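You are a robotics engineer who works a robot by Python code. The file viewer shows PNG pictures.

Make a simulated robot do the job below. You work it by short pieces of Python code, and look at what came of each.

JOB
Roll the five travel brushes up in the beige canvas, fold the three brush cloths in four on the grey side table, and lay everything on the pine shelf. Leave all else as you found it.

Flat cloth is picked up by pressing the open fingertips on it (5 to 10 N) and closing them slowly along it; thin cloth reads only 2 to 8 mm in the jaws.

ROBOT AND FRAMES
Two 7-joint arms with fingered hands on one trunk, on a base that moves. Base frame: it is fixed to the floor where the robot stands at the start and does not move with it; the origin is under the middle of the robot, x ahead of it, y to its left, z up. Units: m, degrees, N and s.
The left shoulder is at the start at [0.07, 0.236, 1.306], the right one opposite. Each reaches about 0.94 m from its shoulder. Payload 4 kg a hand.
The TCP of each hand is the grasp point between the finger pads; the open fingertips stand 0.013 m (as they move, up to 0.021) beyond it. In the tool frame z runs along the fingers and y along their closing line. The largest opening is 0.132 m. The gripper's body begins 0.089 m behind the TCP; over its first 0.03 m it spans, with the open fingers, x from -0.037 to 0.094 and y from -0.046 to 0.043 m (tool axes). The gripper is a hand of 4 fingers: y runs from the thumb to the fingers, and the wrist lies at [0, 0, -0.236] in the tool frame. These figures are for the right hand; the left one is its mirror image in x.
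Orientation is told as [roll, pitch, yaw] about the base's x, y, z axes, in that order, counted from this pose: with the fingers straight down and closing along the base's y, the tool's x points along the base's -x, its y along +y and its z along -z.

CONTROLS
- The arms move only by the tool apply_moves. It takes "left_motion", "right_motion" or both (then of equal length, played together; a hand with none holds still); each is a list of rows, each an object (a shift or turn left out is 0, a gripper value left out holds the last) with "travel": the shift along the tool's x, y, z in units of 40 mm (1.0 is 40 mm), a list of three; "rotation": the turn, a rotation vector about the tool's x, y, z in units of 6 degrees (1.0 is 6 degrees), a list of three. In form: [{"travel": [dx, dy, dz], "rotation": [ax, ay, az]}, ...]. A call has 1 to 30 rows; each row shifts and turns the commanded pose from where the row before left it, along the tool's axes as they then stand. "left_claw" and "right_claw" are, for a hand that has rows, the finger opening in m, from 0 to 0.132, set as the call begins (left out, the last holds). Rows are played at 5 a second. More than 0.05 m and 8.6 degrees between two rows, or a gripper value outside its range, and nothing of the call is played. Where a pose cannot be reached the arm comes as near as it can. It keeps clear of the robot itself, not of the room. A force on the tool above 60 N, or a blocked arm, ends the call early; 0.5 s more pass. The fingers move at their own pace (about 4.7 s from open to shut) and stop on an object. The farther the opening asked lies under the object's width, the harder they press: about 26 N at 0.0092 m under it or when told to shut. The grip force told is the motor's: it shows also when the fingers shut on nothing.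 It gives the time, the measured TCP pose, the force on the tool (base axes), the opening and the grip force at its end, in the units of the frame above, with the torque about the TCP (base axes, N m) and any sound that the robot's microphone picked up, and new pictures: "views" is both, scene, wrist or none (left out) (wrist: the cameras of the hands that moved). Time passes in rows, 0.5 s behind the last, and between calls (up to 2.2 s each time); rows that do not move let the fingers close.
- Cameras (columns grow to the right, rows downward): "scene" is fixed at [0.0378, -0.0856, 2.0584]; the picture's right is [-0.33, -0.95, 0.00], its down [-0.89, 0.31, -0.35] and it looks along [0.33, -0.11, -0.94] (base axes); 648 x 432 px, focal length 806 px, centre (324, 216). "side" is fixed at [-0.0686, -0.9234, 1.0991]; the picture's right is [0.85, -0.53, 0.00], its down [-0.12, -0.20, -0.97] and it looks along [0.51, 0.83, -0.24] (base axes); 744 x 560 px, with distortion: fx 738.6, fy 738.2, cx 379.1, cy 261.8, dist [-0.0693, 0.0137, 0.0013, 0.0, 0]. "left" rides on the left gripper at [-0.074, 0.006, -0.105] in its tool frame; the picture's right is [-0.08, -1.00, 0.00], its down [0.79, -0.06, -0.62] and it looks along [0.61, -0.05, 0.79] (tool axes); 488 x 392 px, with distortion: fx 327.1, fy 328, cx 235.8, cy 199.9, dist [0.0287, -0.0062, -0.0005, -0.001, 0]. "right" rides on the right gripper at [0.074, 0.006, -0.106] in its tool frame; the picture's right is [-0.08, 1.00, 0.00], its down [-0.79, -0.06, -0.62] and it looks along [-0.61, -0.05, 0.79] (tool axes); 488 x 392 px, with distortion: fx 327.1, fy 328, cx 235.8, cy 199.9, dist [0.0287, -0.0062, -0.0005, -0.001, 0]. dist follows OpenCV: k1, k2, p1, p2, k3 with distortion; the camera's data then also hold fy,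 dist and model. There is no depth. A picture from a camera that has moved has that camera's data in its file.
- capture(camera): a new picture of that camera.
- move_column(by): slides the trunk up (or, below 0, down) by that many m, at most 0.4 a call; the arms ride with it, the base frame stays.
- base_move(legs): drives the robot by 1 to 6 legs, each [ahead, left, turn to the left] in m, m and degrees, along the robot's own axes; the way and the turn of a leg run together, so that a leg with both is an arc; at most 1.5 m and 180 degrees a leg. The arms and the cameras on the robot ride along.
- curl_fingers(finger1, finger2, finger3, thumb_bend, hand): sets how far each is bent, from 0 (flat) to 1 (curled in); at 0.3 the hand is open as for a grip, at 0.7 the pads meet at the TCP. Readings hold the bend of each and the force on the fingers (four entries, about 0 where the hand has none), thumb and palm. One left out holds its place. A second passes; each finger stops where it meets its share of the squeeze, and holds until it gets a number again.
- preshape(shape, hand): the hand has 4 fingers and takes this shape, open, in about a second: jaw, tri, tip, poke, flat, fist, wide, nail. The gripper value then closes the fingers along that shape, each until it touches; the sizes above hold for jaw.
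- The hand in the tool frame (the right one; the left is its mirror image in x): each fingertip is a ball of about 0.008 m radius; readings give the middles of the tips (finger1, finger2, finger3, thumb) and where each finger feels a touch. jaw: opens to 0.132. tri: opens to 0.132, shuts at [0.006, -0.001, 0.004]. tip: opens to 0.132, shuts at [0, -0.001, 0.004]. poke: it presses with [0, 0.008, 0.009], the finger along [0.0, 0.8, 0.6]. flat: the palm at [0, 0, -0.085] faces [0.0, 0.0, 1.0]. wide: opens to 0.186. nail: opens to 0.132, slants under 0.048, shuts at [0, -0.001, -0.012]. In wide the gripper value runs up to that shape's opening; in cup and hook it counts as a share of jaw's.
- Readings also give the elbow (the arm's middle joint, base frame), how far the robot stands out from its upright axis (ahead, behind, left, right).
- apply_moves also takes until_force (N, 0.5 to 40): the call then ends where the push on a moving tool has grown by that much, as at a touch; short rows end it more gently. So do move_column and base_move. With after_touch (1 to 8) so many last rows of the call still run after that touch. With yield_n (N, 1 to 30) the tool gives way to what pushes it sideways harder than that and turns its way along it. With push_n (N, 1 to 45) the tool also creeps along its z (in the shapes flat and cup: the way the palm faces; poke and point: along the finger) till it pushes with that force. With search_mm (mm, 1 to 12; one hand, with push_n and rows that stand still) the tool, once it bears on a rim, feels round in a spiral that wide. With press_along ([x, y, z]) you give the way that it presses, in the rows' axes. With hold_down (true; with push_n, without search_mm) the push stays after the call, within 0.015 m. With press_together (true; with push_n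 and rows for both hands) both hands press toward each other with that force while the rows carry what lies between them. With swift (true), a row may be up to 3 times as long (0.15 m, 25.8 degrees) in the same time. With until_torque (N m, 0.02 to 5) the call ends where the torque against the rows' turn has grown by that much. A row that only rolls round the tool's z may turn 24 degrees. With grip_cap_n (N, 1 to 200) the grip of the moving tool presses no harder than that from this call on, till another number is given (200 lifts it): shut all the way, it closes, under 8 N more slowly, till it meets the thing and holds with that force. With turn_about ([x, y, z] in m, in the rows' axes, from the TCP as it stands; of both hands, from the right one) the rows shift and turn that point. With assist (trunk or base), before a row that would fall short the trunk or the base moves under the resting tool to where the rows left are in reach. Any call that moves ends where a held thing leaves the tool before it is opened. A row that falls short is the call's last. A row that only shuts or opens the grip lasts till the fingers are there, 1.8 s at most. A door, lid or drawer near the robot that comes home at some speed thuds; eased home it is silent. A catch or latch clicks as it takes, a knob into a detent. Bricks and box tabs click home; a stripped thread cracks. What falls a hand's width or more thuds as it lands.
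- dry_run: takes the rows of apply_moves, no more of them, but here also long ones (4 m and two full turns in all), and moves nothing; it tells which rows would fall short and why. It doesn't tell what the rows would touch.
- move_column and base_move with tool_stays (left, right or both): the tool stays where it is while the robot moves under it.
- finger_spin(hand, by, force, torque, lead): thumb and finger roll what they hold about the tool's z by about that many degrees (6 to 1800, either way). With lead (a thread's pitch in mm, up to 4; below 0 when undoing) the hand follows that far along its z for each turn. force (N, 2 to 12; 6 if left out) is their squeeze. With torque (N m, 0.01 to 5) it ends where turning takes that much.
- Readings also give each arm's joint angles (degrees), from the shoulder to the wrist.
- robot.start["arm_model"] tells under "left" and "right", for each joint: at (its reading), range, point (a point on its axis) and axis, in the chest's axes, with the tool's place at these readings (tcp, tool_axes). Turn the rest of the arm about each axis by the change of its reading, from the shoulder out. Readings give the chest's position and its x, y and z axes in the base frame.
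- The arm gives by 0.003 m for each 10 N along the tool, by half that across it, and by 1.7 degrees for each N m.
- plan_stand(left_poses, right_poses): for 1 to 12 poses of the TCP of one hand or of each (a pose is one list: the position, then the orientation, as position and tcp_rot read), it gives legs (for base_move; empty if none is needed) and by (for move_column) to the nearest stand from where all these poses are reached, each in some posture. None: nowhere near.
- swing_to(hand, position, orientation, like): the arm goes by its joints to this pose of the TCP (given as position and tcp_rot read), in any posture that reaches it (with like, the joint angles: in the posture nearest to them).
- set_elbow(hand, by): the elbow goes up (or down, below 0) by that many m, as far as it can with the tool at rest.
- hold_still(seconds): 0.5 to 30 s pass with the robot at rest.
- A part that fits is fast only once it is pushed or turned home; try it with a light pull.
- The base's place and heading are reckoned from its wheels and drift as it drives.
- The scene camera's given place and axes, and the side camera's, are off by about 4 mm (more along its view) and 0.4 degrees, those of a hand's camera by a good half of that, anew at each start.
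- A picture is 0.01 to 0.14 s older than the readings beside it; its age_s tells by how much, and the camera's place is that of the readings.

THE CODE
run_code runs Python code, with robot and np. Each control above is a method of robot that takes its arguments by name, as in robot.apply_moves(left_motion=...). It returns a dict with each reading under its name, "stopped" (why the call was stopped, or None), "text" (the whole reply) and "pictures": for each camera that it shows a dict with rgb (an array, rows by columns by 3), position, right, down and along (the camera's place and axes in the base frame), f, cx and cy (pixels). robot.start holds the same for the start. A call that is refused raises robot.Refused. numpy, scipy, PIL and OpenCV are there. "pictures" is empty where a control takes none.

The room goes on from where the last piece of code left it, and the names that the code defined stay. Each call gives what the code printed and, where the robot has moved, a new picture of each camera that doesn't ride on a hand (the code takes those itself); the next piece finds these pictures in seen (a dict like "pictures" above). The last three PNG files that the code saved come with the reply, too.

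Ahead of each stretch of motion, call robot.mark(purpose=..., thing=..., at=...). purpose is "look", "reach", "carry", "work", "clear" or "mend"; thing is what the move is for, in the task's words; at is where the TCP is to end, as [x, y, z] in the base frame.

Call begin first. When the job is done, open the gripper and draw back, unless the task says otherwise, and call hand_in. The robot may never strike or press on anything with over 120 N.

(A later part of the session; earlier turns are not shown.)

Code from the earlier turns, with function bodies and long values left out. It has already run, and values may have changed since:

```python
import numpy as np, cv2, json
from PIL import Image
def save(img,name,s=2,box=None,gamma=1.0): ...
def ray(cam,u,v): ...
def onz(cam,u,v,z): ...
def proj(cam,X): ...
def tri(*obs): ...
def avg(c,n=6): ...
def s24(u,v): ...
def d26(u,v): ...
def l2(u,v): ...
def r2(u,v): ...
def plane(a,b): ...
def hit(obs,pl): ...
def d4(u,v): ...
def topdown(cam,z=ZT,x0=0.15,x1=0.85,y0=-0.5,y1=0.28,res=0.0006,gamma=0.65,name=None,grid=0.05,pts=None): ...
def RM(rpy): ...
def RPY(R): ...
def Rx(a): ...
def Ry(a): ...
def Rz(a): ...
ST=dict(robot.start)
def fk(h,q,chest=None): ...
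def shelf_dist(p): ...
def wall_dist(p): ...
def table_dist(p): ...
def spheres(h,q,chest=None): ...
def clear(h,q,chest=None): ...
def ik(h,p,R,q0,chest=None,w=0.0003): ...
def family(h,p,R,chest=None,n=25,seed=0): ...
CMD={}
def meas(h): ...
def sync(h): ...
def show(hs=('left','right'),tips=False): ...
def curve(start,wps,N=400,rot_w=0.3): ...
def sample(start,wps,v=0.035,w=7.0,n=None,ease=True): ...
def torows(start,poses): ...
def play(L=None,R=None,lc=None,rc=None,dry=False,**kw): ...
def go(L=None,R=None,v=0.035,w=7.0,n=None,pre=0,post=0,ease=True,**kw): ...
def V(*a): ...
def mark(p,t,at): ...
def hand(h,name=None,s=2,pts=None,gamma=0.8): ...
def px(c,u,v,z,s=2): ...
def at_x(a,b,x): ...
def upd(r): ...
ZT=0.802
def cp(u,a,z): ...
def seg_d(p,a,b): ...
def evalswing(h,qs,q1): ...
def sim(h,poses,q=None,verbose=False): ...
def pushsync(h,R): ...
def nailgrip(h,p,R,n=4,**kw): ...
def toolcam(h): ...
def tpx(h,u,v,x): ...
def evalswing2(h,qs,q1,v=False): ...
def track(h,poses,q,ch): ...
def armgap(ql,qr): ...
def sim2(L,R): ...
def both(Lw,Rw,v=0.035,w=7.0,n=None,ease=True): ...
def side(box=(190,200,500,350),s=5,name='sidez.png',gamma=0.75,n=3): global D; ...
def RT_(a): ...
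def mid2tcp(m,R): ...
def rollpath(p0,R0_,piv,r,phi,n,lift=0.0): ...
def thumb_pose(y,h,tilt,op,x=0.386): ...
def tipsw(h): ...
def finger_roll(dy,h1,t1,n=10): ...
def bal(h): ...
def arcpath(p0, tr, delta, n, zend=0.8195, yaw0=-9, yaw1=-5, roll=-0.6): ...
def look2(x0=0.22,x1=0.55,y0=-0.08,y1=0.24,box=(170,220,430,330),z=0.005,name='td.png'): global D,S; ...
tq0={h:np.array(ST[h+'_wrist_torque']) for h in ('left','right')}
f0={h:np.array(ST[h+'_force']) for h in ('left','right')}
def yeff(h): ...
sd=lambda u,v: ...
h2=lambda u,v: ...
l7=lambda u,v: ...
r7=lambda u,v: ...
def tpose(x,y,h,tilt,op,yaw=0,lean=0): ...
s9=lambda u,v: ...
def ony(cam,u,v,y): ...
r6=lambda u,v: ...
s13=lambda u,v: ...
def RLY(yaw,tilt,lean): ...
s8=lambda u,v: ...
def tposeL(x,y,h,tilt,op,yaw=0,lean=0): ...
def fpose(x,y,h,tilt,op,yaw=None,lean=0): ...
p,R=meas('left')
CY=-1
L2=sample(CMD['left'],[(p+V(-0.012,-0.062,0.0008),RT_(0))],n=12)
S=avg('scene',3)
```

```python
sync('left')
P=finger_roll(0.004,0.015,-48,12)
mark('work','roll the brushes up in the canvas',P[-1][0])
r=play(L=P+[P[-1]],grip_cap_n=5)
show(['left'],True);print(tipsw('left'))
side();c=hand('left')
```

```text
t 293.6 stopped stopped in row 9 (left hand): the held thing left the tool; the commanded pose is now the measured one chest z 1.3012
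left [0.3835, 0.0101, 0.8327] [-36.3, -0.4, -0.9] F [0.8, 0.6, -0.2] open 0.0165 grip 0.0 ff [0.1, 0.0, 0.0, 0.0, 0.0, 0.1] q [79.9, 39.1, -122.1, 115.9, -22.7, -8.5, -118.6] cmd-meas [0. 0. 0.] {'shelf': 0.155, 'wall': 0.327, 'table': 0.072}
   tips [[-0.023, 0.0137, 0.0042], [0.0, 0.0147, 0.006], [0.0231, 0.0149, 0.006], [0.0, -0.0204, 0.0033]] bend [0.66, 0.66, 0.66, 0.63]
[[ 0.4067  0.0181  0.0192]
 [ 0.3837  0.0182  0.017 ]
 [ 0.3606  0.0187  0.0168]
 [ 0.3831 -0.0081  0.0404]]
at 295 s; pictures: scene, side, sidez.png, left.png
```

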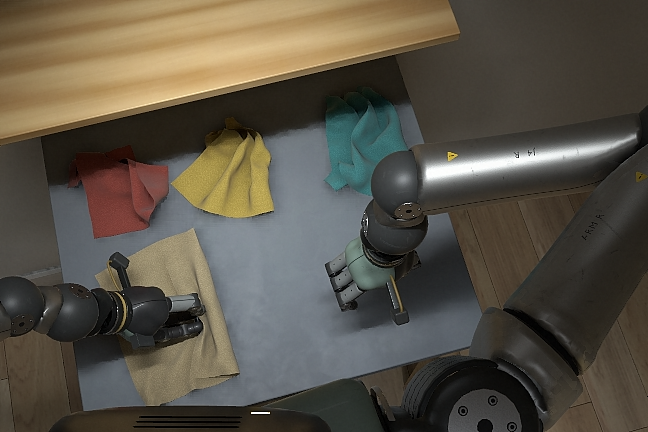

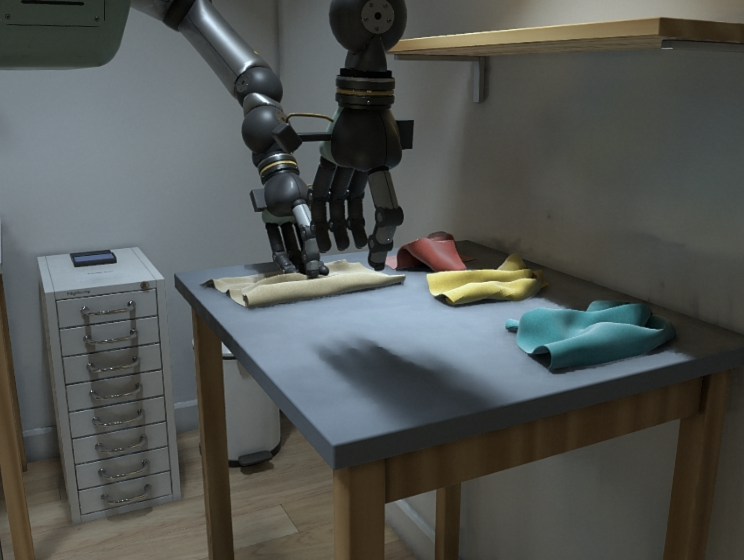

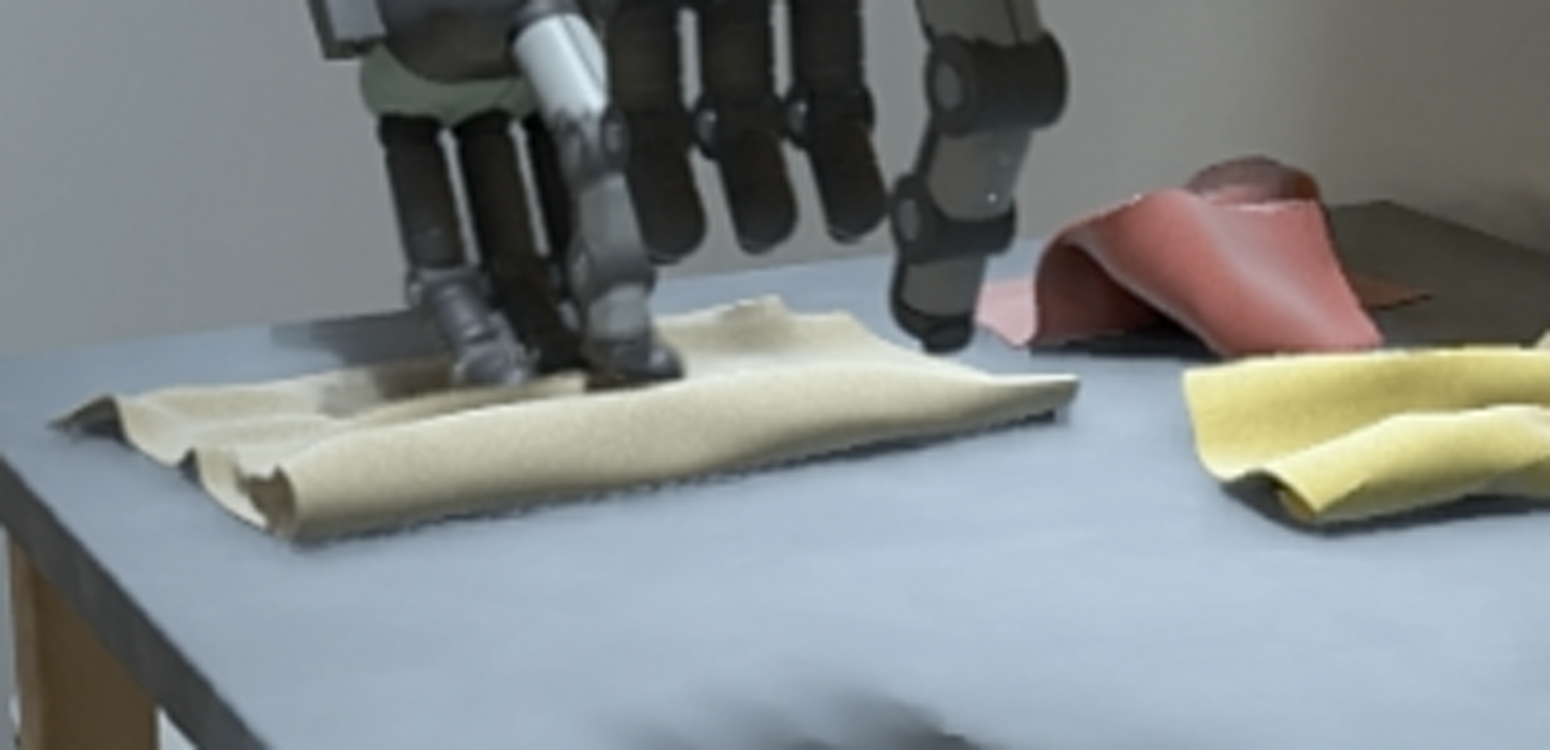

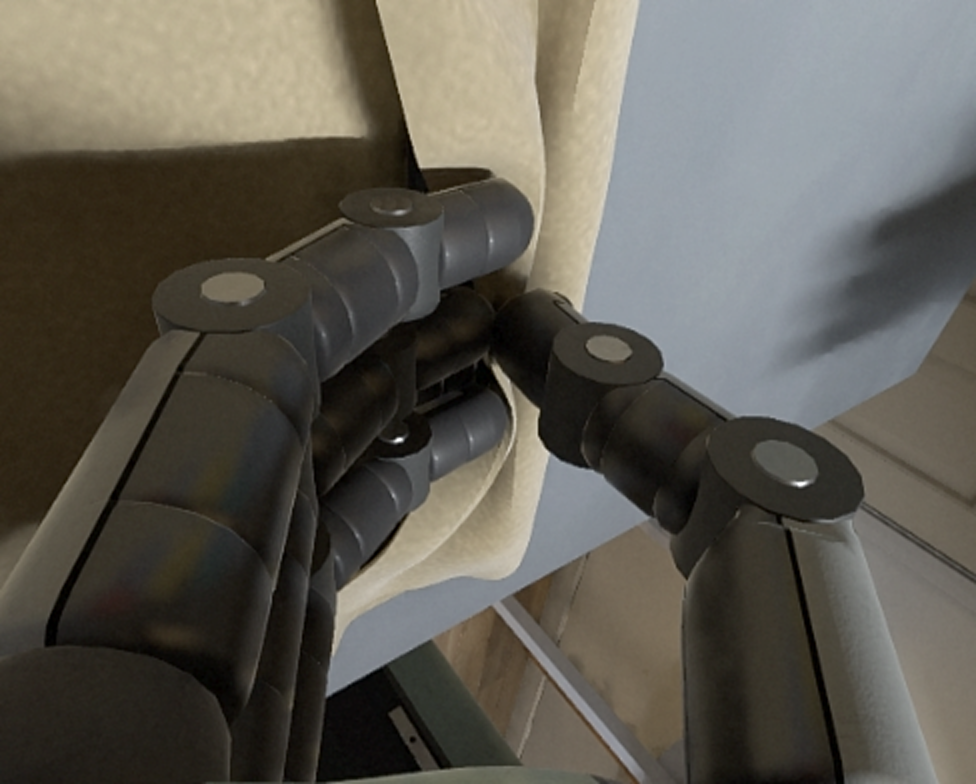

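```python
r=upd(robot.capture(camera='left'));show(['left'],True);print(tipsw('left'))
C=avg('left',3);save(C['rgb'],'leftz.png',4,box=(100,0,360,320),gamma=0.55)
S=avg('scene',4)
topdown(S,ZT+0.01,0.24,0.56,-0.08,0.2,0.0003,name='top.png',grid=0.02)
```

```text
t 293.6 stopped None chest z 1.3012
left [0.3835, 0.0101, 0.8327] [-36.3, -0.4, -0.9] F [0.8, 0.6, -0.2] open 0.0165 grip 0.0 ff [0.1, 0.0, 0.0, 0.0, 0.0, 0.1] q [79.9, 39.1, -122.1, 115.9, -22.7, -8.5, -118.6] cmd-meas [0. 0. 0.] {'shelf': 0.155, 'wall': 0.327, 'table': 0.072}
   tips [[-0.023, 0.0137, 0.0042], [0.0, 0.0147, 0.006], [0.0231, 0.0149, 0.006], [0.0, -0.0204, 0.0033]] bend [0.66, 0.66, 0.66, 0.63]
[[ 0.4067  0.0181  0.0192]
 [ 0.3837  0.0182  0.017 ]
 [ 0.3606  0.0187  0.0168]
 [ 0.3831 -0.0081  0.0404]]
at 295 s; pictures: leftz.png, top.png
```

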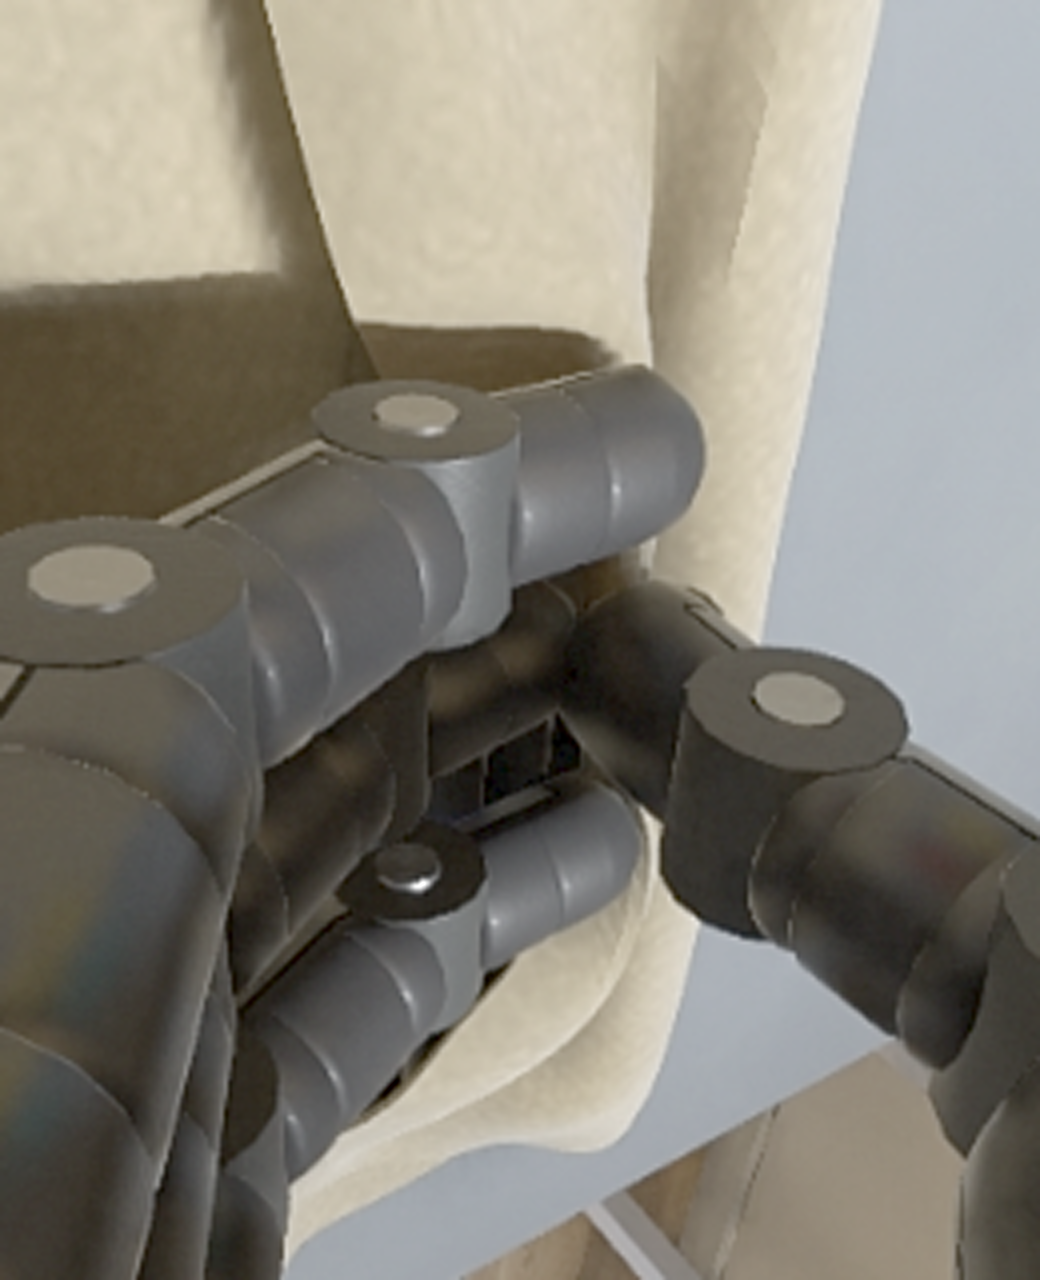

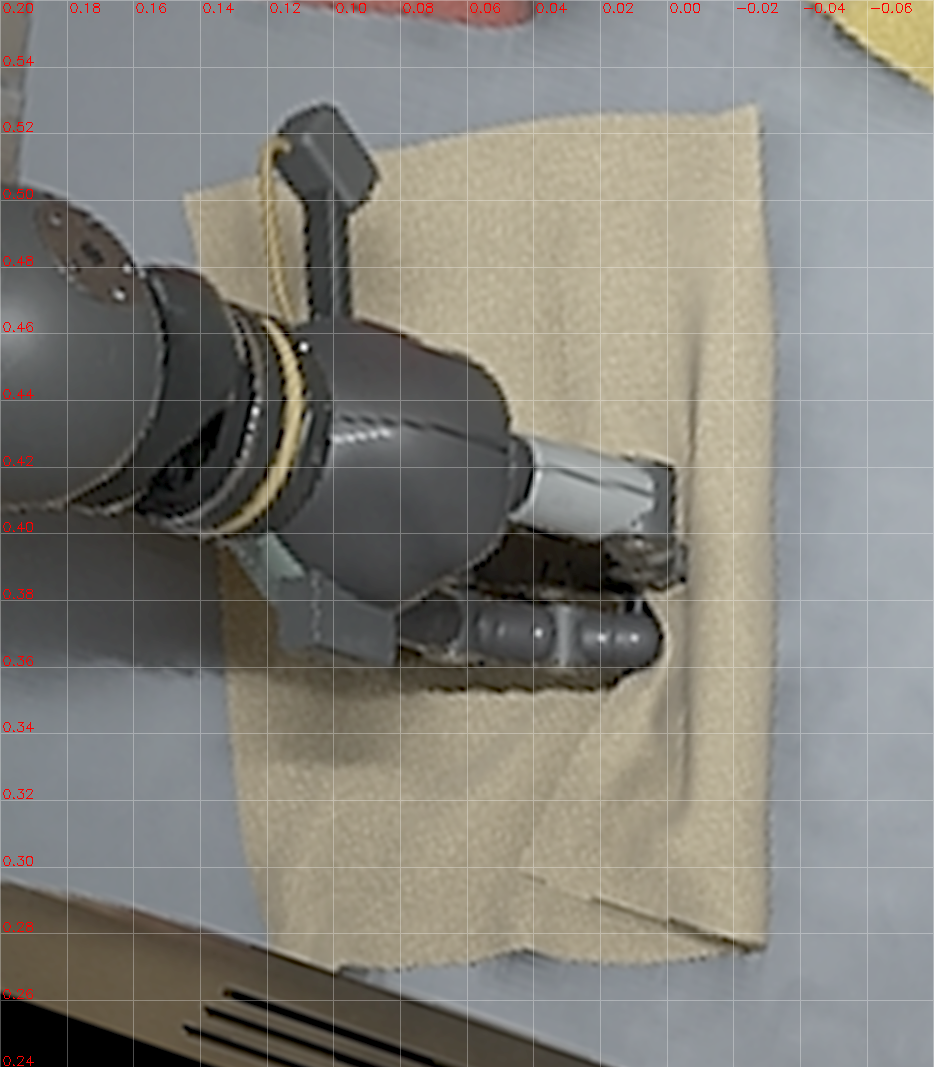

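```python
sync('left')
pL=CMD['left'][0]
RL=RLY(3,0,0);RR_=RLY(3,0,0)
Lw=[(pL+V(0.003,0.012,0.022),RT_(-30)),(V(0.45,0.075,0.868),RLY(2,-10,0)),(V(0.47,0.108,0.85),RL)]
Rw=[(V(0.312,-0.10,0.905),RLY(1,3,0)),(V(0.312,0.05,0.875),RLY(3,0,0)),(V(0.314,0.104,0.85),RR_)]
n=16
Lp=sample(CMD['left'],Lw,n=11);Lp+= [Lp[-1]]*(n-11)
Rp=[CMD['right']]*2+sample(CMD['right'],Rw,n=n-2)
sim2(Lp,Rp)
r=play(Lp,Rp,dry=True)
```

```text
gap 0.049 shelf 0.057 table 0.08 err 0.0 [  96.   21. -124.  103.  -57.   -2.  -98.] [  87.  -11. -113.  101.  -69.   -7.  109.]
every row is in reach
left fingertips at the last pose, as now bent (base frame): [[0.493, 0.105, 0.848], [0.47, 0.112, 0.844], [0.447, 0.102, 0.848], [0.47, 0.098, 0.848]]
right fingertips at the last pose, as now bent (base frame): [[0.29, 0.138, 0.843], [0.313, 0.139, 0.843], [0.336, 0.14, 0.844], [0.317, 0.066, 0.845]]
at 295 s; pictures: scene, side
```

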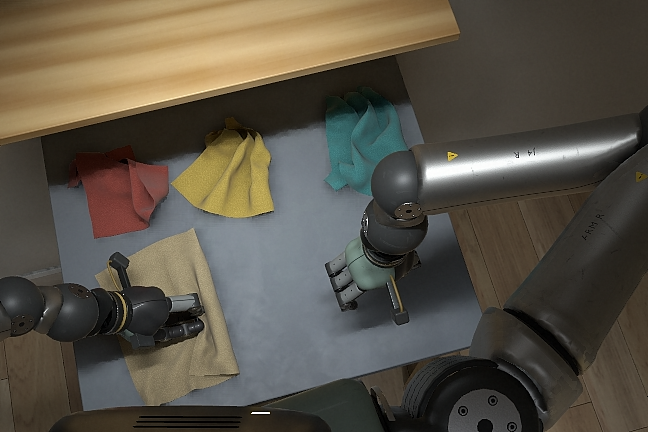

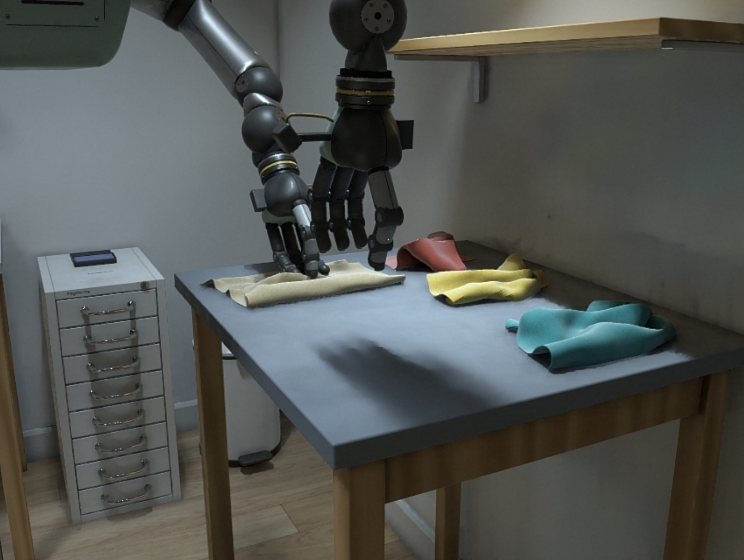

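```python
mark('reach','free edge of the canvas',Lp[-1][0])
k=10
r=play(Lp[:k],Rp[:k],lc=0.030,rc=0.030)
show(tips=False)
side();cl=hand('left',gamma=0.6);cr=hand('right',gamma=0.6)
```

```text
t 298.5 stopped None chest z 1.2994
left [0.4671, 0.1002, 0.8559] [-1.8, 0.1, 2.9] F [-0.5, 0.5, -0.6] open 0.0294 grip 0.1 ff [0.0, 0.0, 0.0, 0.0, 0.1, 0.1] q [96.3, 22.2, -123.2, 105.3, -57.0, -2.0, -96.4] cmd-meas [ 0.   1.8 -1.4] {'shelf': 0.064, 'wall': 0.247, 'table': 0.117}
right [0.3123, -0.0426, 0.8927] [1.5, 0.0, 1.6] F [0.0, 0.3, -0.3] open 0.0318 grip 0.0 ff [0.1, 0.0, 0.0, 0.1, 0.1, 0.1] q [93.6, 14.0, -113.8, 129.4, -68.4, -12.3, 110.8] cmd-meas [-0.3  0.9  2.4] {'shelf': 0.136, 'wall': 0.304, 'table': 0.154}
at 298 s; pictures: scene, side, sidez.png, left.png, right.png
```

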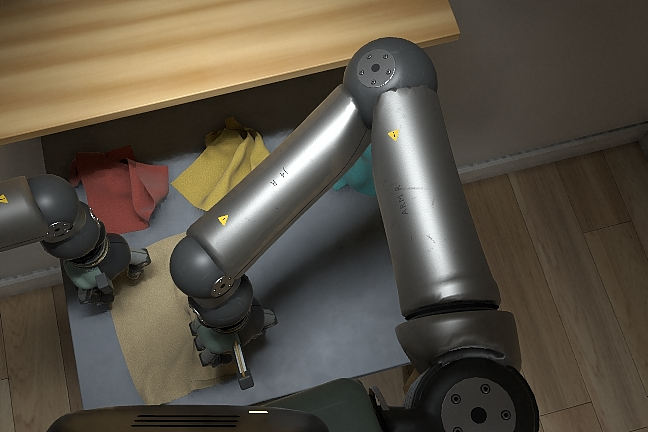

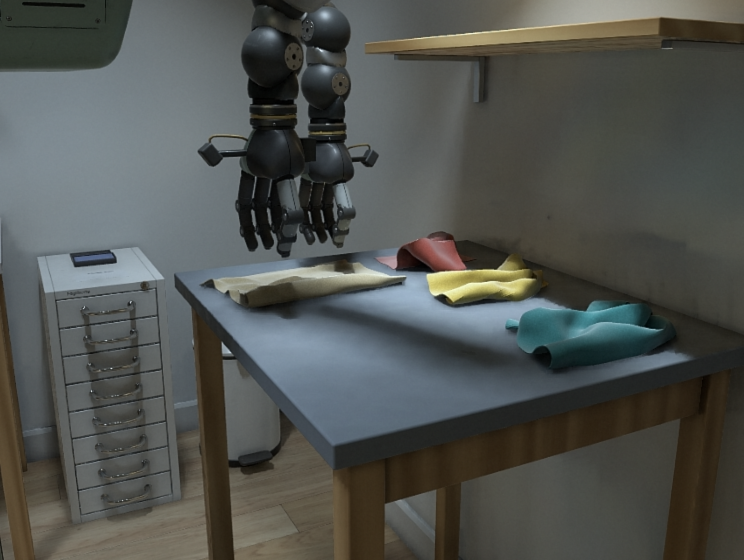

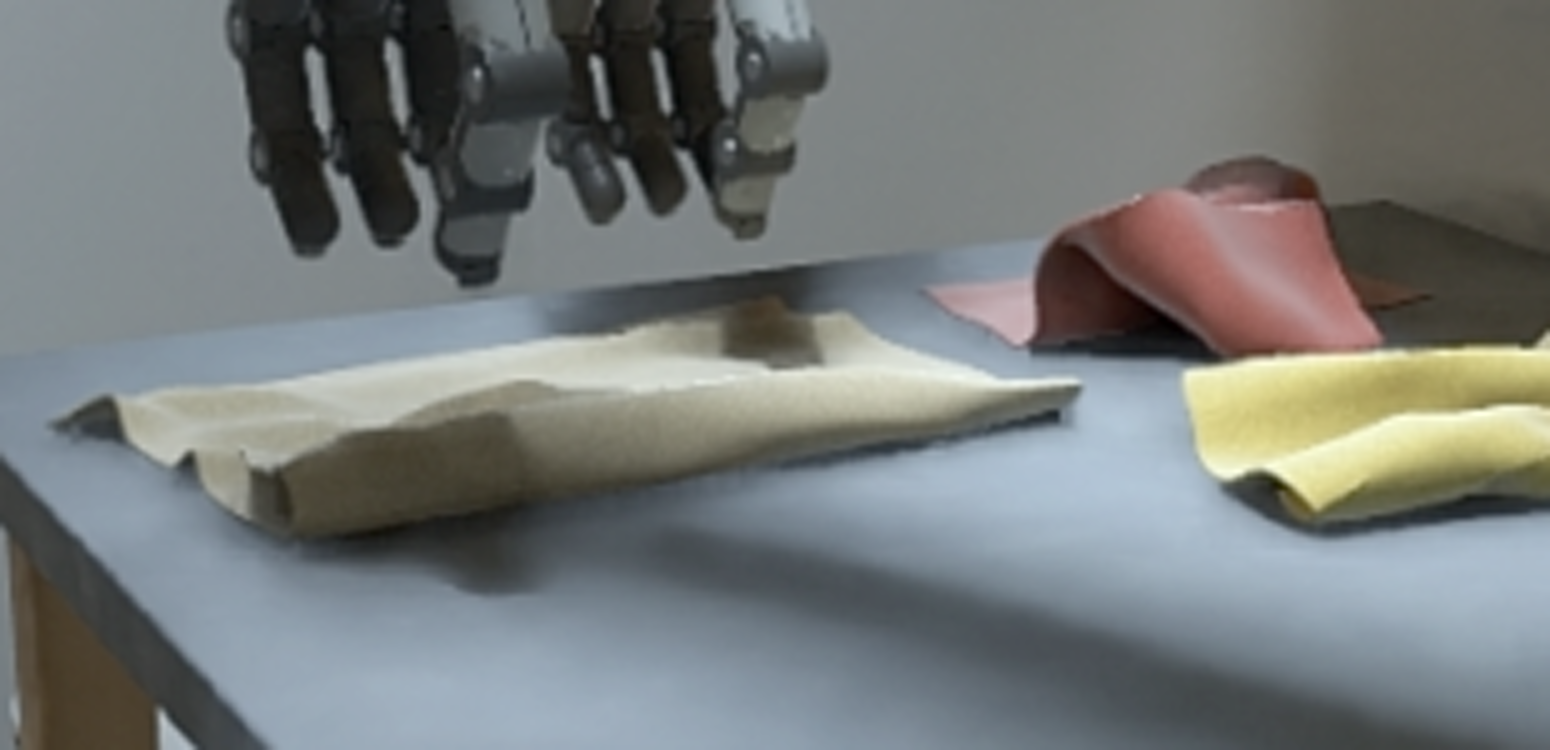

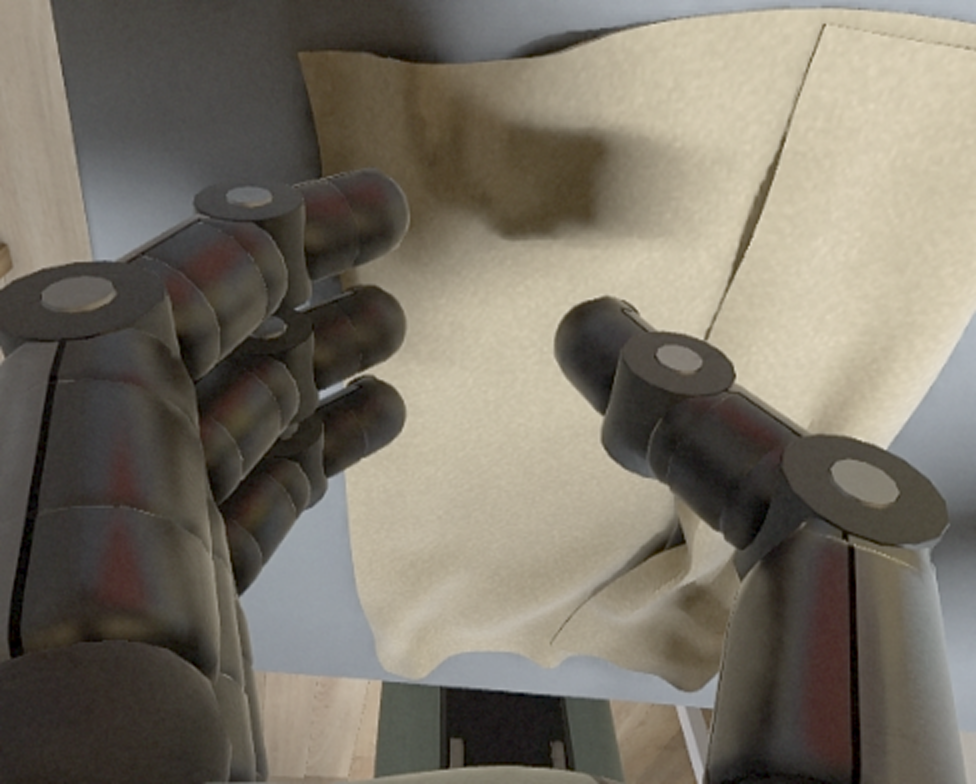

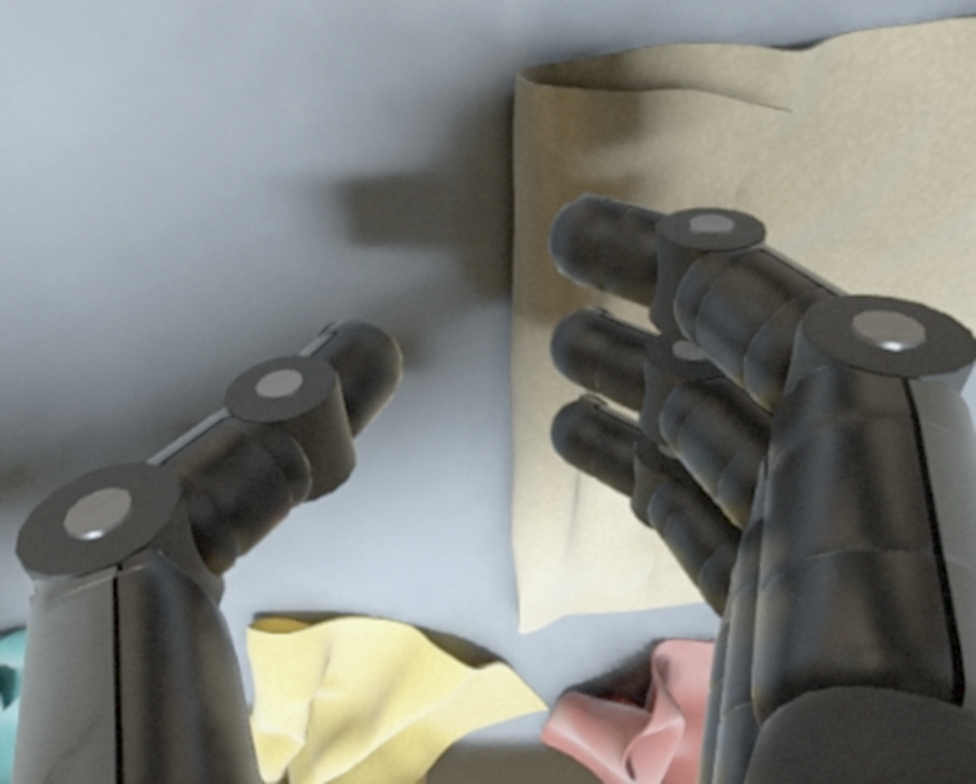

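```python
z=ZT+0.004
for n_,uv in dict(tc=(301,54),t1=(322,170),t2=(345,285),t3=(346,490),t4=(360,590),tn=(385,672),fc=(824,25),f1=(770,190),f2=(710,335),f3=(680,520),f4=(600,592),fn=(553,642)).items():
    print(n_,px(cl,*uv,z+(0.004 if n_[0]=='f' else 0)))
for n_,uv in dict(b1=(975,280),b2=(890,448),bn=(705,690)).items(): print(n_,px(cl,*uv,ZT+0.011))
for n_,uv in dict(bn=(515,78),b1=(511,300),b2=(512,520),bf=(520,632),fn=(790,110)).items(): print('R',n_,px(cr,*uv,ZT+0.011))
a=topdown(cl,ZT+0.005,0.24,0.56,-0.06,0.2,0.0004,grid=0.02,gamma=0.6)
b=topdown(cr,ZT+0.008,0.24,0.56,-0.06,0.2,0.0004,grid=0.02,gamma=0.7)
Image.fromarray(np.hstack([a,b])).save('td.png')
```

```text
tc [0.5074 0.1398 0.806 ]
t1 [0.4837 0.1358 0.806 ]
t2 [0.4542 0.1304 0.806 ]
t3 [0.3773 0.1294 0.806 ]
t4 [0.3228 0.1234 0.806 ]
tn [0.2644 0.111  0.806 ]
fc [0.5263 0.0338 0.81  ]
f1 [0.4926 0.0306 0.81  ]
f2 [0.4521 0.0304 0.81  ]
f3 [0.3777 0.0141 0.81  ]
f4 [0.3349 0.0318 0.81  ]
fn [0.2997 0.043  0.81  ]
b1 [ 0.477  -0.0298  0.813 ]
b2 [ 0.4197 -0.0387  0.813 ]
bn [ 0.2726 -0.0316  0.813 ]
R bn [ 0.2779 -0.0278  0.813 ]
R b1 [ 0.3427 -0.0297  0.813 ]
R b2 [ 0.4475 -0.0307  0.813 ]
R bf [ 0.5299 -0.0277  0.813 ]
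R fn [0.2901 0.046  0.813 ]
at 298 s; pictures: td.png
```

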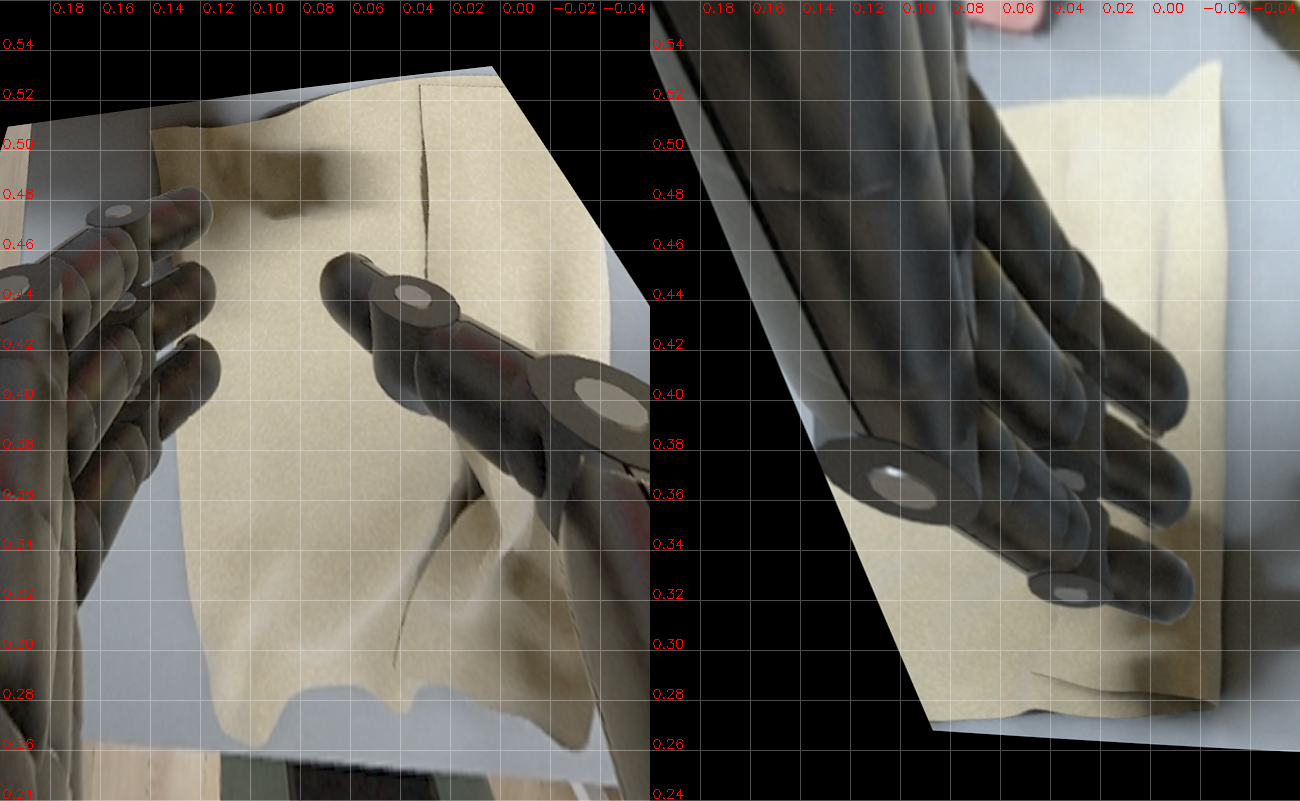

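```python
RL=RLY(4,0.2,0);RR_=RLY(5,0.2,0)
Lp,Rp=both([(V(0.47,0.105,0.836),RL)],[(V(0.312,0.05,0.872),RLY(3,0,0)),(V(0.314,0.099,0.836),RR_)],v=0.03)
sim2(Lp,Rp)
mark('reach','free edge of the canvas',(0.47,0.105,0.818))
r=play(Lp+[Lp[-1]]*2,Rp+[Rp[-1]]*2)
show()
for h in ('left','right'):
    f0[h]=np.array(ST[h+'_force']);tq0[h]=np.array(ST[h+'_wrist_torque']);print(h,tipsw(h))
def below(h,z=ZT+0.003):
    t=tipsw(h).copy();t[:,2]=z;return t
cl=hand('left',gamma=0.6,pts=below('left'));cr=hand('right',gamma=0.7,pts=below('right'));side()
```

```text
gap 0.049 shelf 0.056 table 0.096 err 0.0 [  94.   21. -124.  102.  -56.   -3.  -97.] [  86.  -11. -115.  101.  -68.   -8.  106.]
t 300.5 stopped None chest z 1.3021
left [0.4696, 0.1045, 0.8372] [0.3, 0.1, 3.8] F [-0.5, 0.8, -0.5] open 0.0294 grip 0.1 ff [0.0, 0.1, 0.1, 0.0, 0.0, 0.0] q [94.0, 20.0, -124.4, 101.9, -57.2, -2.9, -96.2] cmd-meas [ 0.4  0.5 -1.2] {'shelf': 0.058, 'wall': 0.244, 'table': 0.098}
right [0.3146, 0.0987, 0.8353] [-0.4, -0.1, 4.6] F [0.1, 0.2, -0.3] open 0.0318 grip 0.0 ff [0.0, 0.1, 0.0, 0.1, 0.0, 0.0] q [85.1, -10.9, -114.6, 101.3, -68.0, -9.4, 106.9] cmd-meas [-0.6  0.3  0.7] {'shelf': 0.122, 'wall': 0.326, 'table': 0.096}
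left [[0.4908 0.1286 0.029 ]
 [0.4686 0.1264 0.0302]
 [0.4452 0.1265 0.0302]
 [0.471  0.0803 0.0331]]
right [[0.2898 0.1191 0.0281]
 [0.3128 0.1214 0.0279]
 [0.3356 0.1233 0.0278]
 [0.3167 0.074  0.0304]]
at 300 s; pictures: scene, side, left.png, right.png, sidez.png
```

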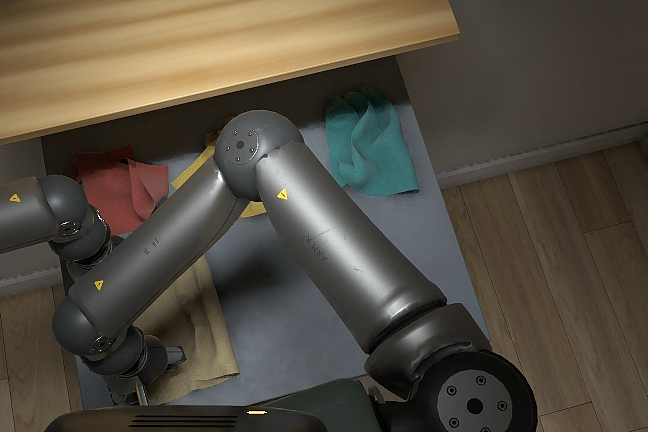

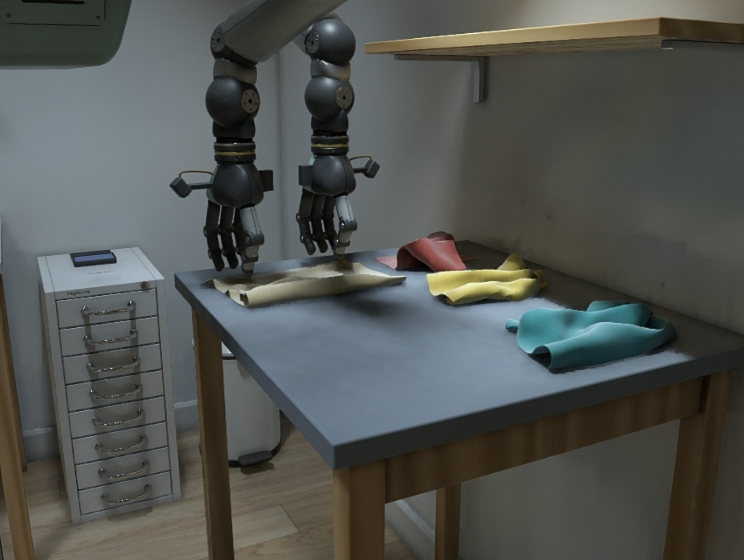

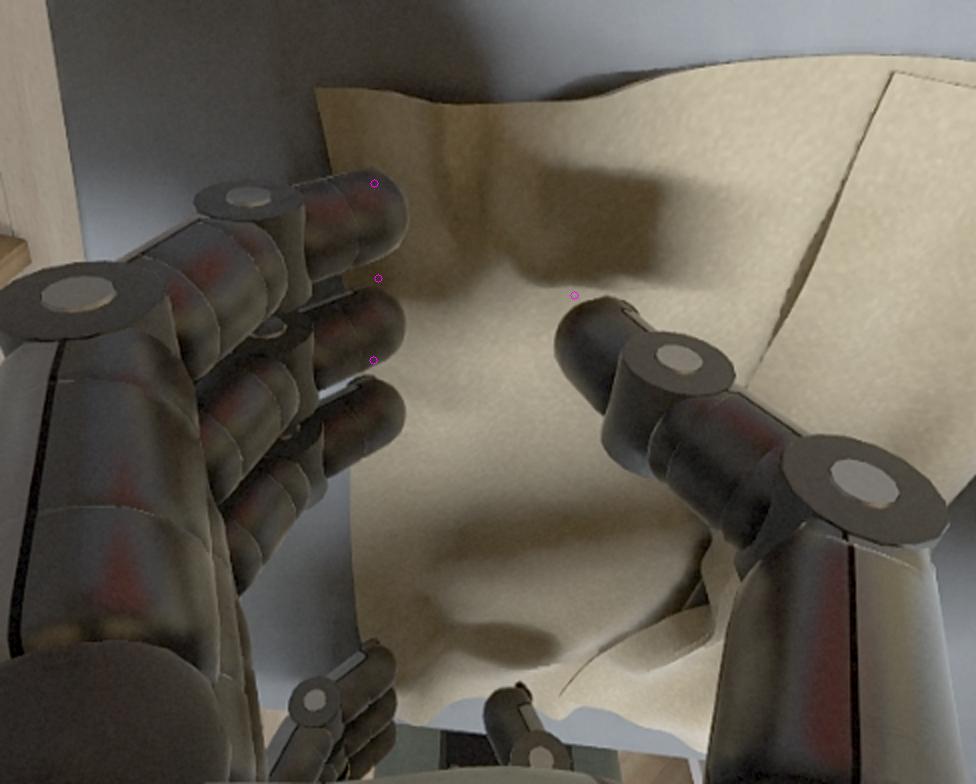

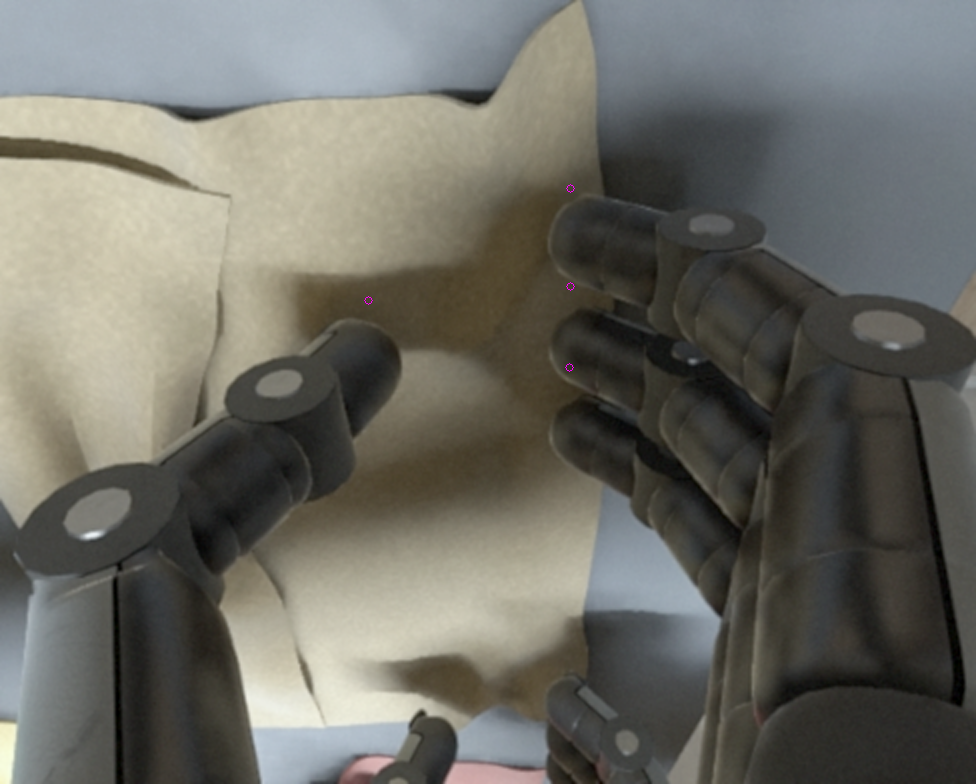

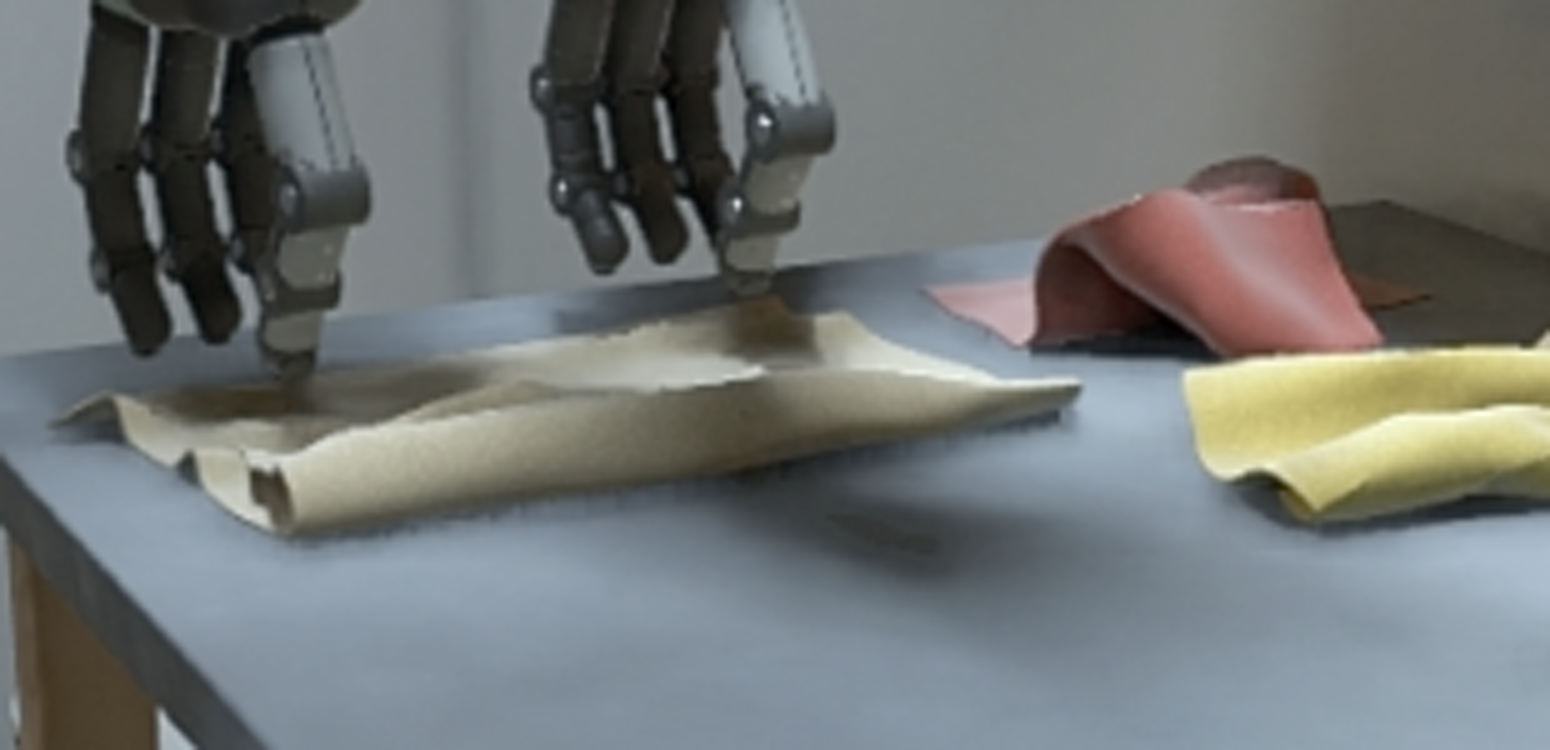

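```python
RL=RLY(4,0.4,0);RR_=RLY(5,0.9,0)
r=go(L=[(V(0.47,0.1065,0.818),RL)],R=[(V(0.314,0.1,0.818),RR_)],n=3,ease=False)
r=play([CMD['left']]*4,[CMD['right']]*4,push_n=6.5)
show()
for h in ('left','right'): bal(h);print(yeff(h))
```

```text
t 302.9 stopped None chest z 1.3024
left [0.4696, 0.1058, 0.8151] [0.4, 0.0, 3.8] F [-0.3, 1.7, 7.9] open 0.0297 grip 0.0 ff [0.0, 0.1, 0.0, 0.0, 0.0, 0.0] q [91.4, 19.2, -125.4, 99.4, -55.6, -4.2, -97.7] cmd-meas [0. 0. 0.] {'shelf': 0.058, 'wall': 0.245, 'table': 0.076}
right [0.3149, 0.1006, 0.8166] [0.6, -0.3, 4.7] F [0.1, 0.6, 8.5] open 0.0294 grip 0.1 ff [0.0, 0.0, 0.1, 0.0, 0.0, 0.0] q [83.0, -10.7, -116.4, 99.5, -65.7, -11.4, 104.8] cmd-meas [0. 0. 0.] {'shelf': 0.118, 'wall': 0.328, 'table': 0.078}
left dF [0.2 0.9 8.4] dT [ 0.   -0.04 -0.01] tips z [0.0081 0.0081 0.0081 0.0109]
-0.0016848715540448793
right dF [0.  0.4 8.8] dT [-0.02 -0.01 -0.01] tips z [0.0097 0.0096 0.0096 0.0112]
-0.002947094386207608
at 303 s; pictures: scene, side
```

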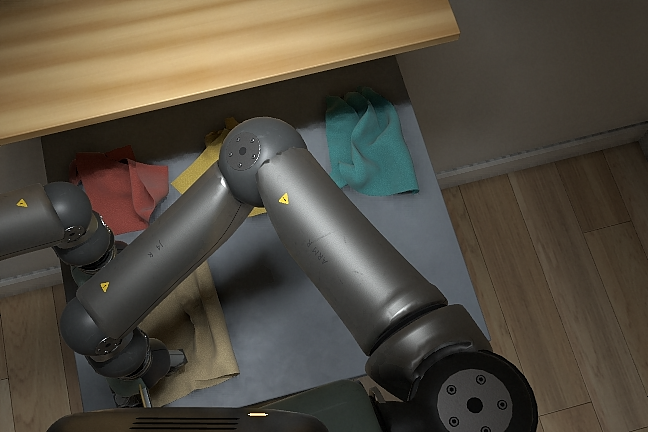

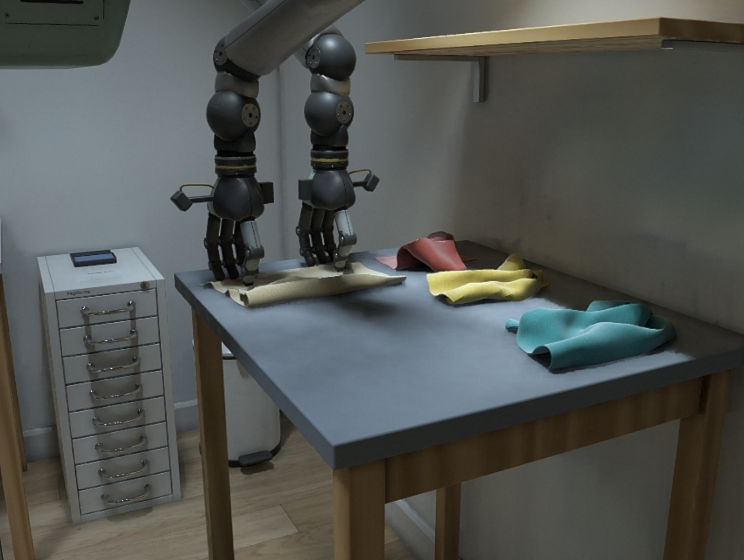

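```python
pl,pr=meas('left')[0],meas('right')[0]
CMD['left']=(pl,RL);CMD['right']=(pr,RR_)
n=11
Lp=[(pl+V(-0.002,0,0)*min(1,(i+1)/7),RL) for i in range(n)];Rp=[(pr+V(0.002,0,0)*min(1,(i+1)/7),RR_) for i in range(n)]
r=play(Lp,Rp,lc=0,rc=0,push_n=7,grip_cap_n=7.5)
show(tips=True)
def pd(h): t=ST[h+'_fingertips'];return round(t[1][1]-t[3][1],4)
print(pd('left'),pd('right'))
cl=hand('left',gamma=0.6);cr=hand('right',gamma=0.7);side()
```

```text
t 307.2 stopped None chest z 1.3024
left [0.4681, 0.105, 0.8151] [0.3, 0.0, 3.8] F [1.1, 0.6, 6.6] open 0.0 grip 8.0 ff [0.0, 0.0, 0.2, 0.1, 0.1, 0.0] q [91.4, 19.3, -125.4, 99.7, -55.6, -4.5, -97.5] cmd-meas [0. 0. 0.] {'shelf': 0.059, 'wall': 0.246, 'table': 0.076}
   tips [[-0.0231, -0.0014, 0.003], [-0.0007, 0.0086, 0.0053], [0.0232, 0.0029, 0.0048], [0.0008, -0.0115, 0.0033]] bend [0.74, 0.7, 0.72, 0.69]
right [0.3166, 0.1006, 0.8164] [0.5, -0.3, 4.7] F [-0.8, 0.1, 7.3] open 0.0 grip 7.6 ff [0.0, 0.1, 0.1, 0.0, 0.0, 0.0] q [83.0, -10.8, -116.4, 99.2, -65.8, -11.2, 104.5] cmd-meas [0. 0. 0.] {'shelf': 0.118, 'wall': 0.328, 'table': 0.077}
   tips [[0.0228, 0.0017, 0.004], [0.0002, 0.0075, 0.0043], [-0.0233, 0.002, 0.0035], [-0.0003, -0.0102, 0.0032]] bend [0.73, 0.7, 0.73, 0.69]
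0.0201 0.0177
at 307 s; pictures: scene, side, left.png, right.png, sidez.png
```

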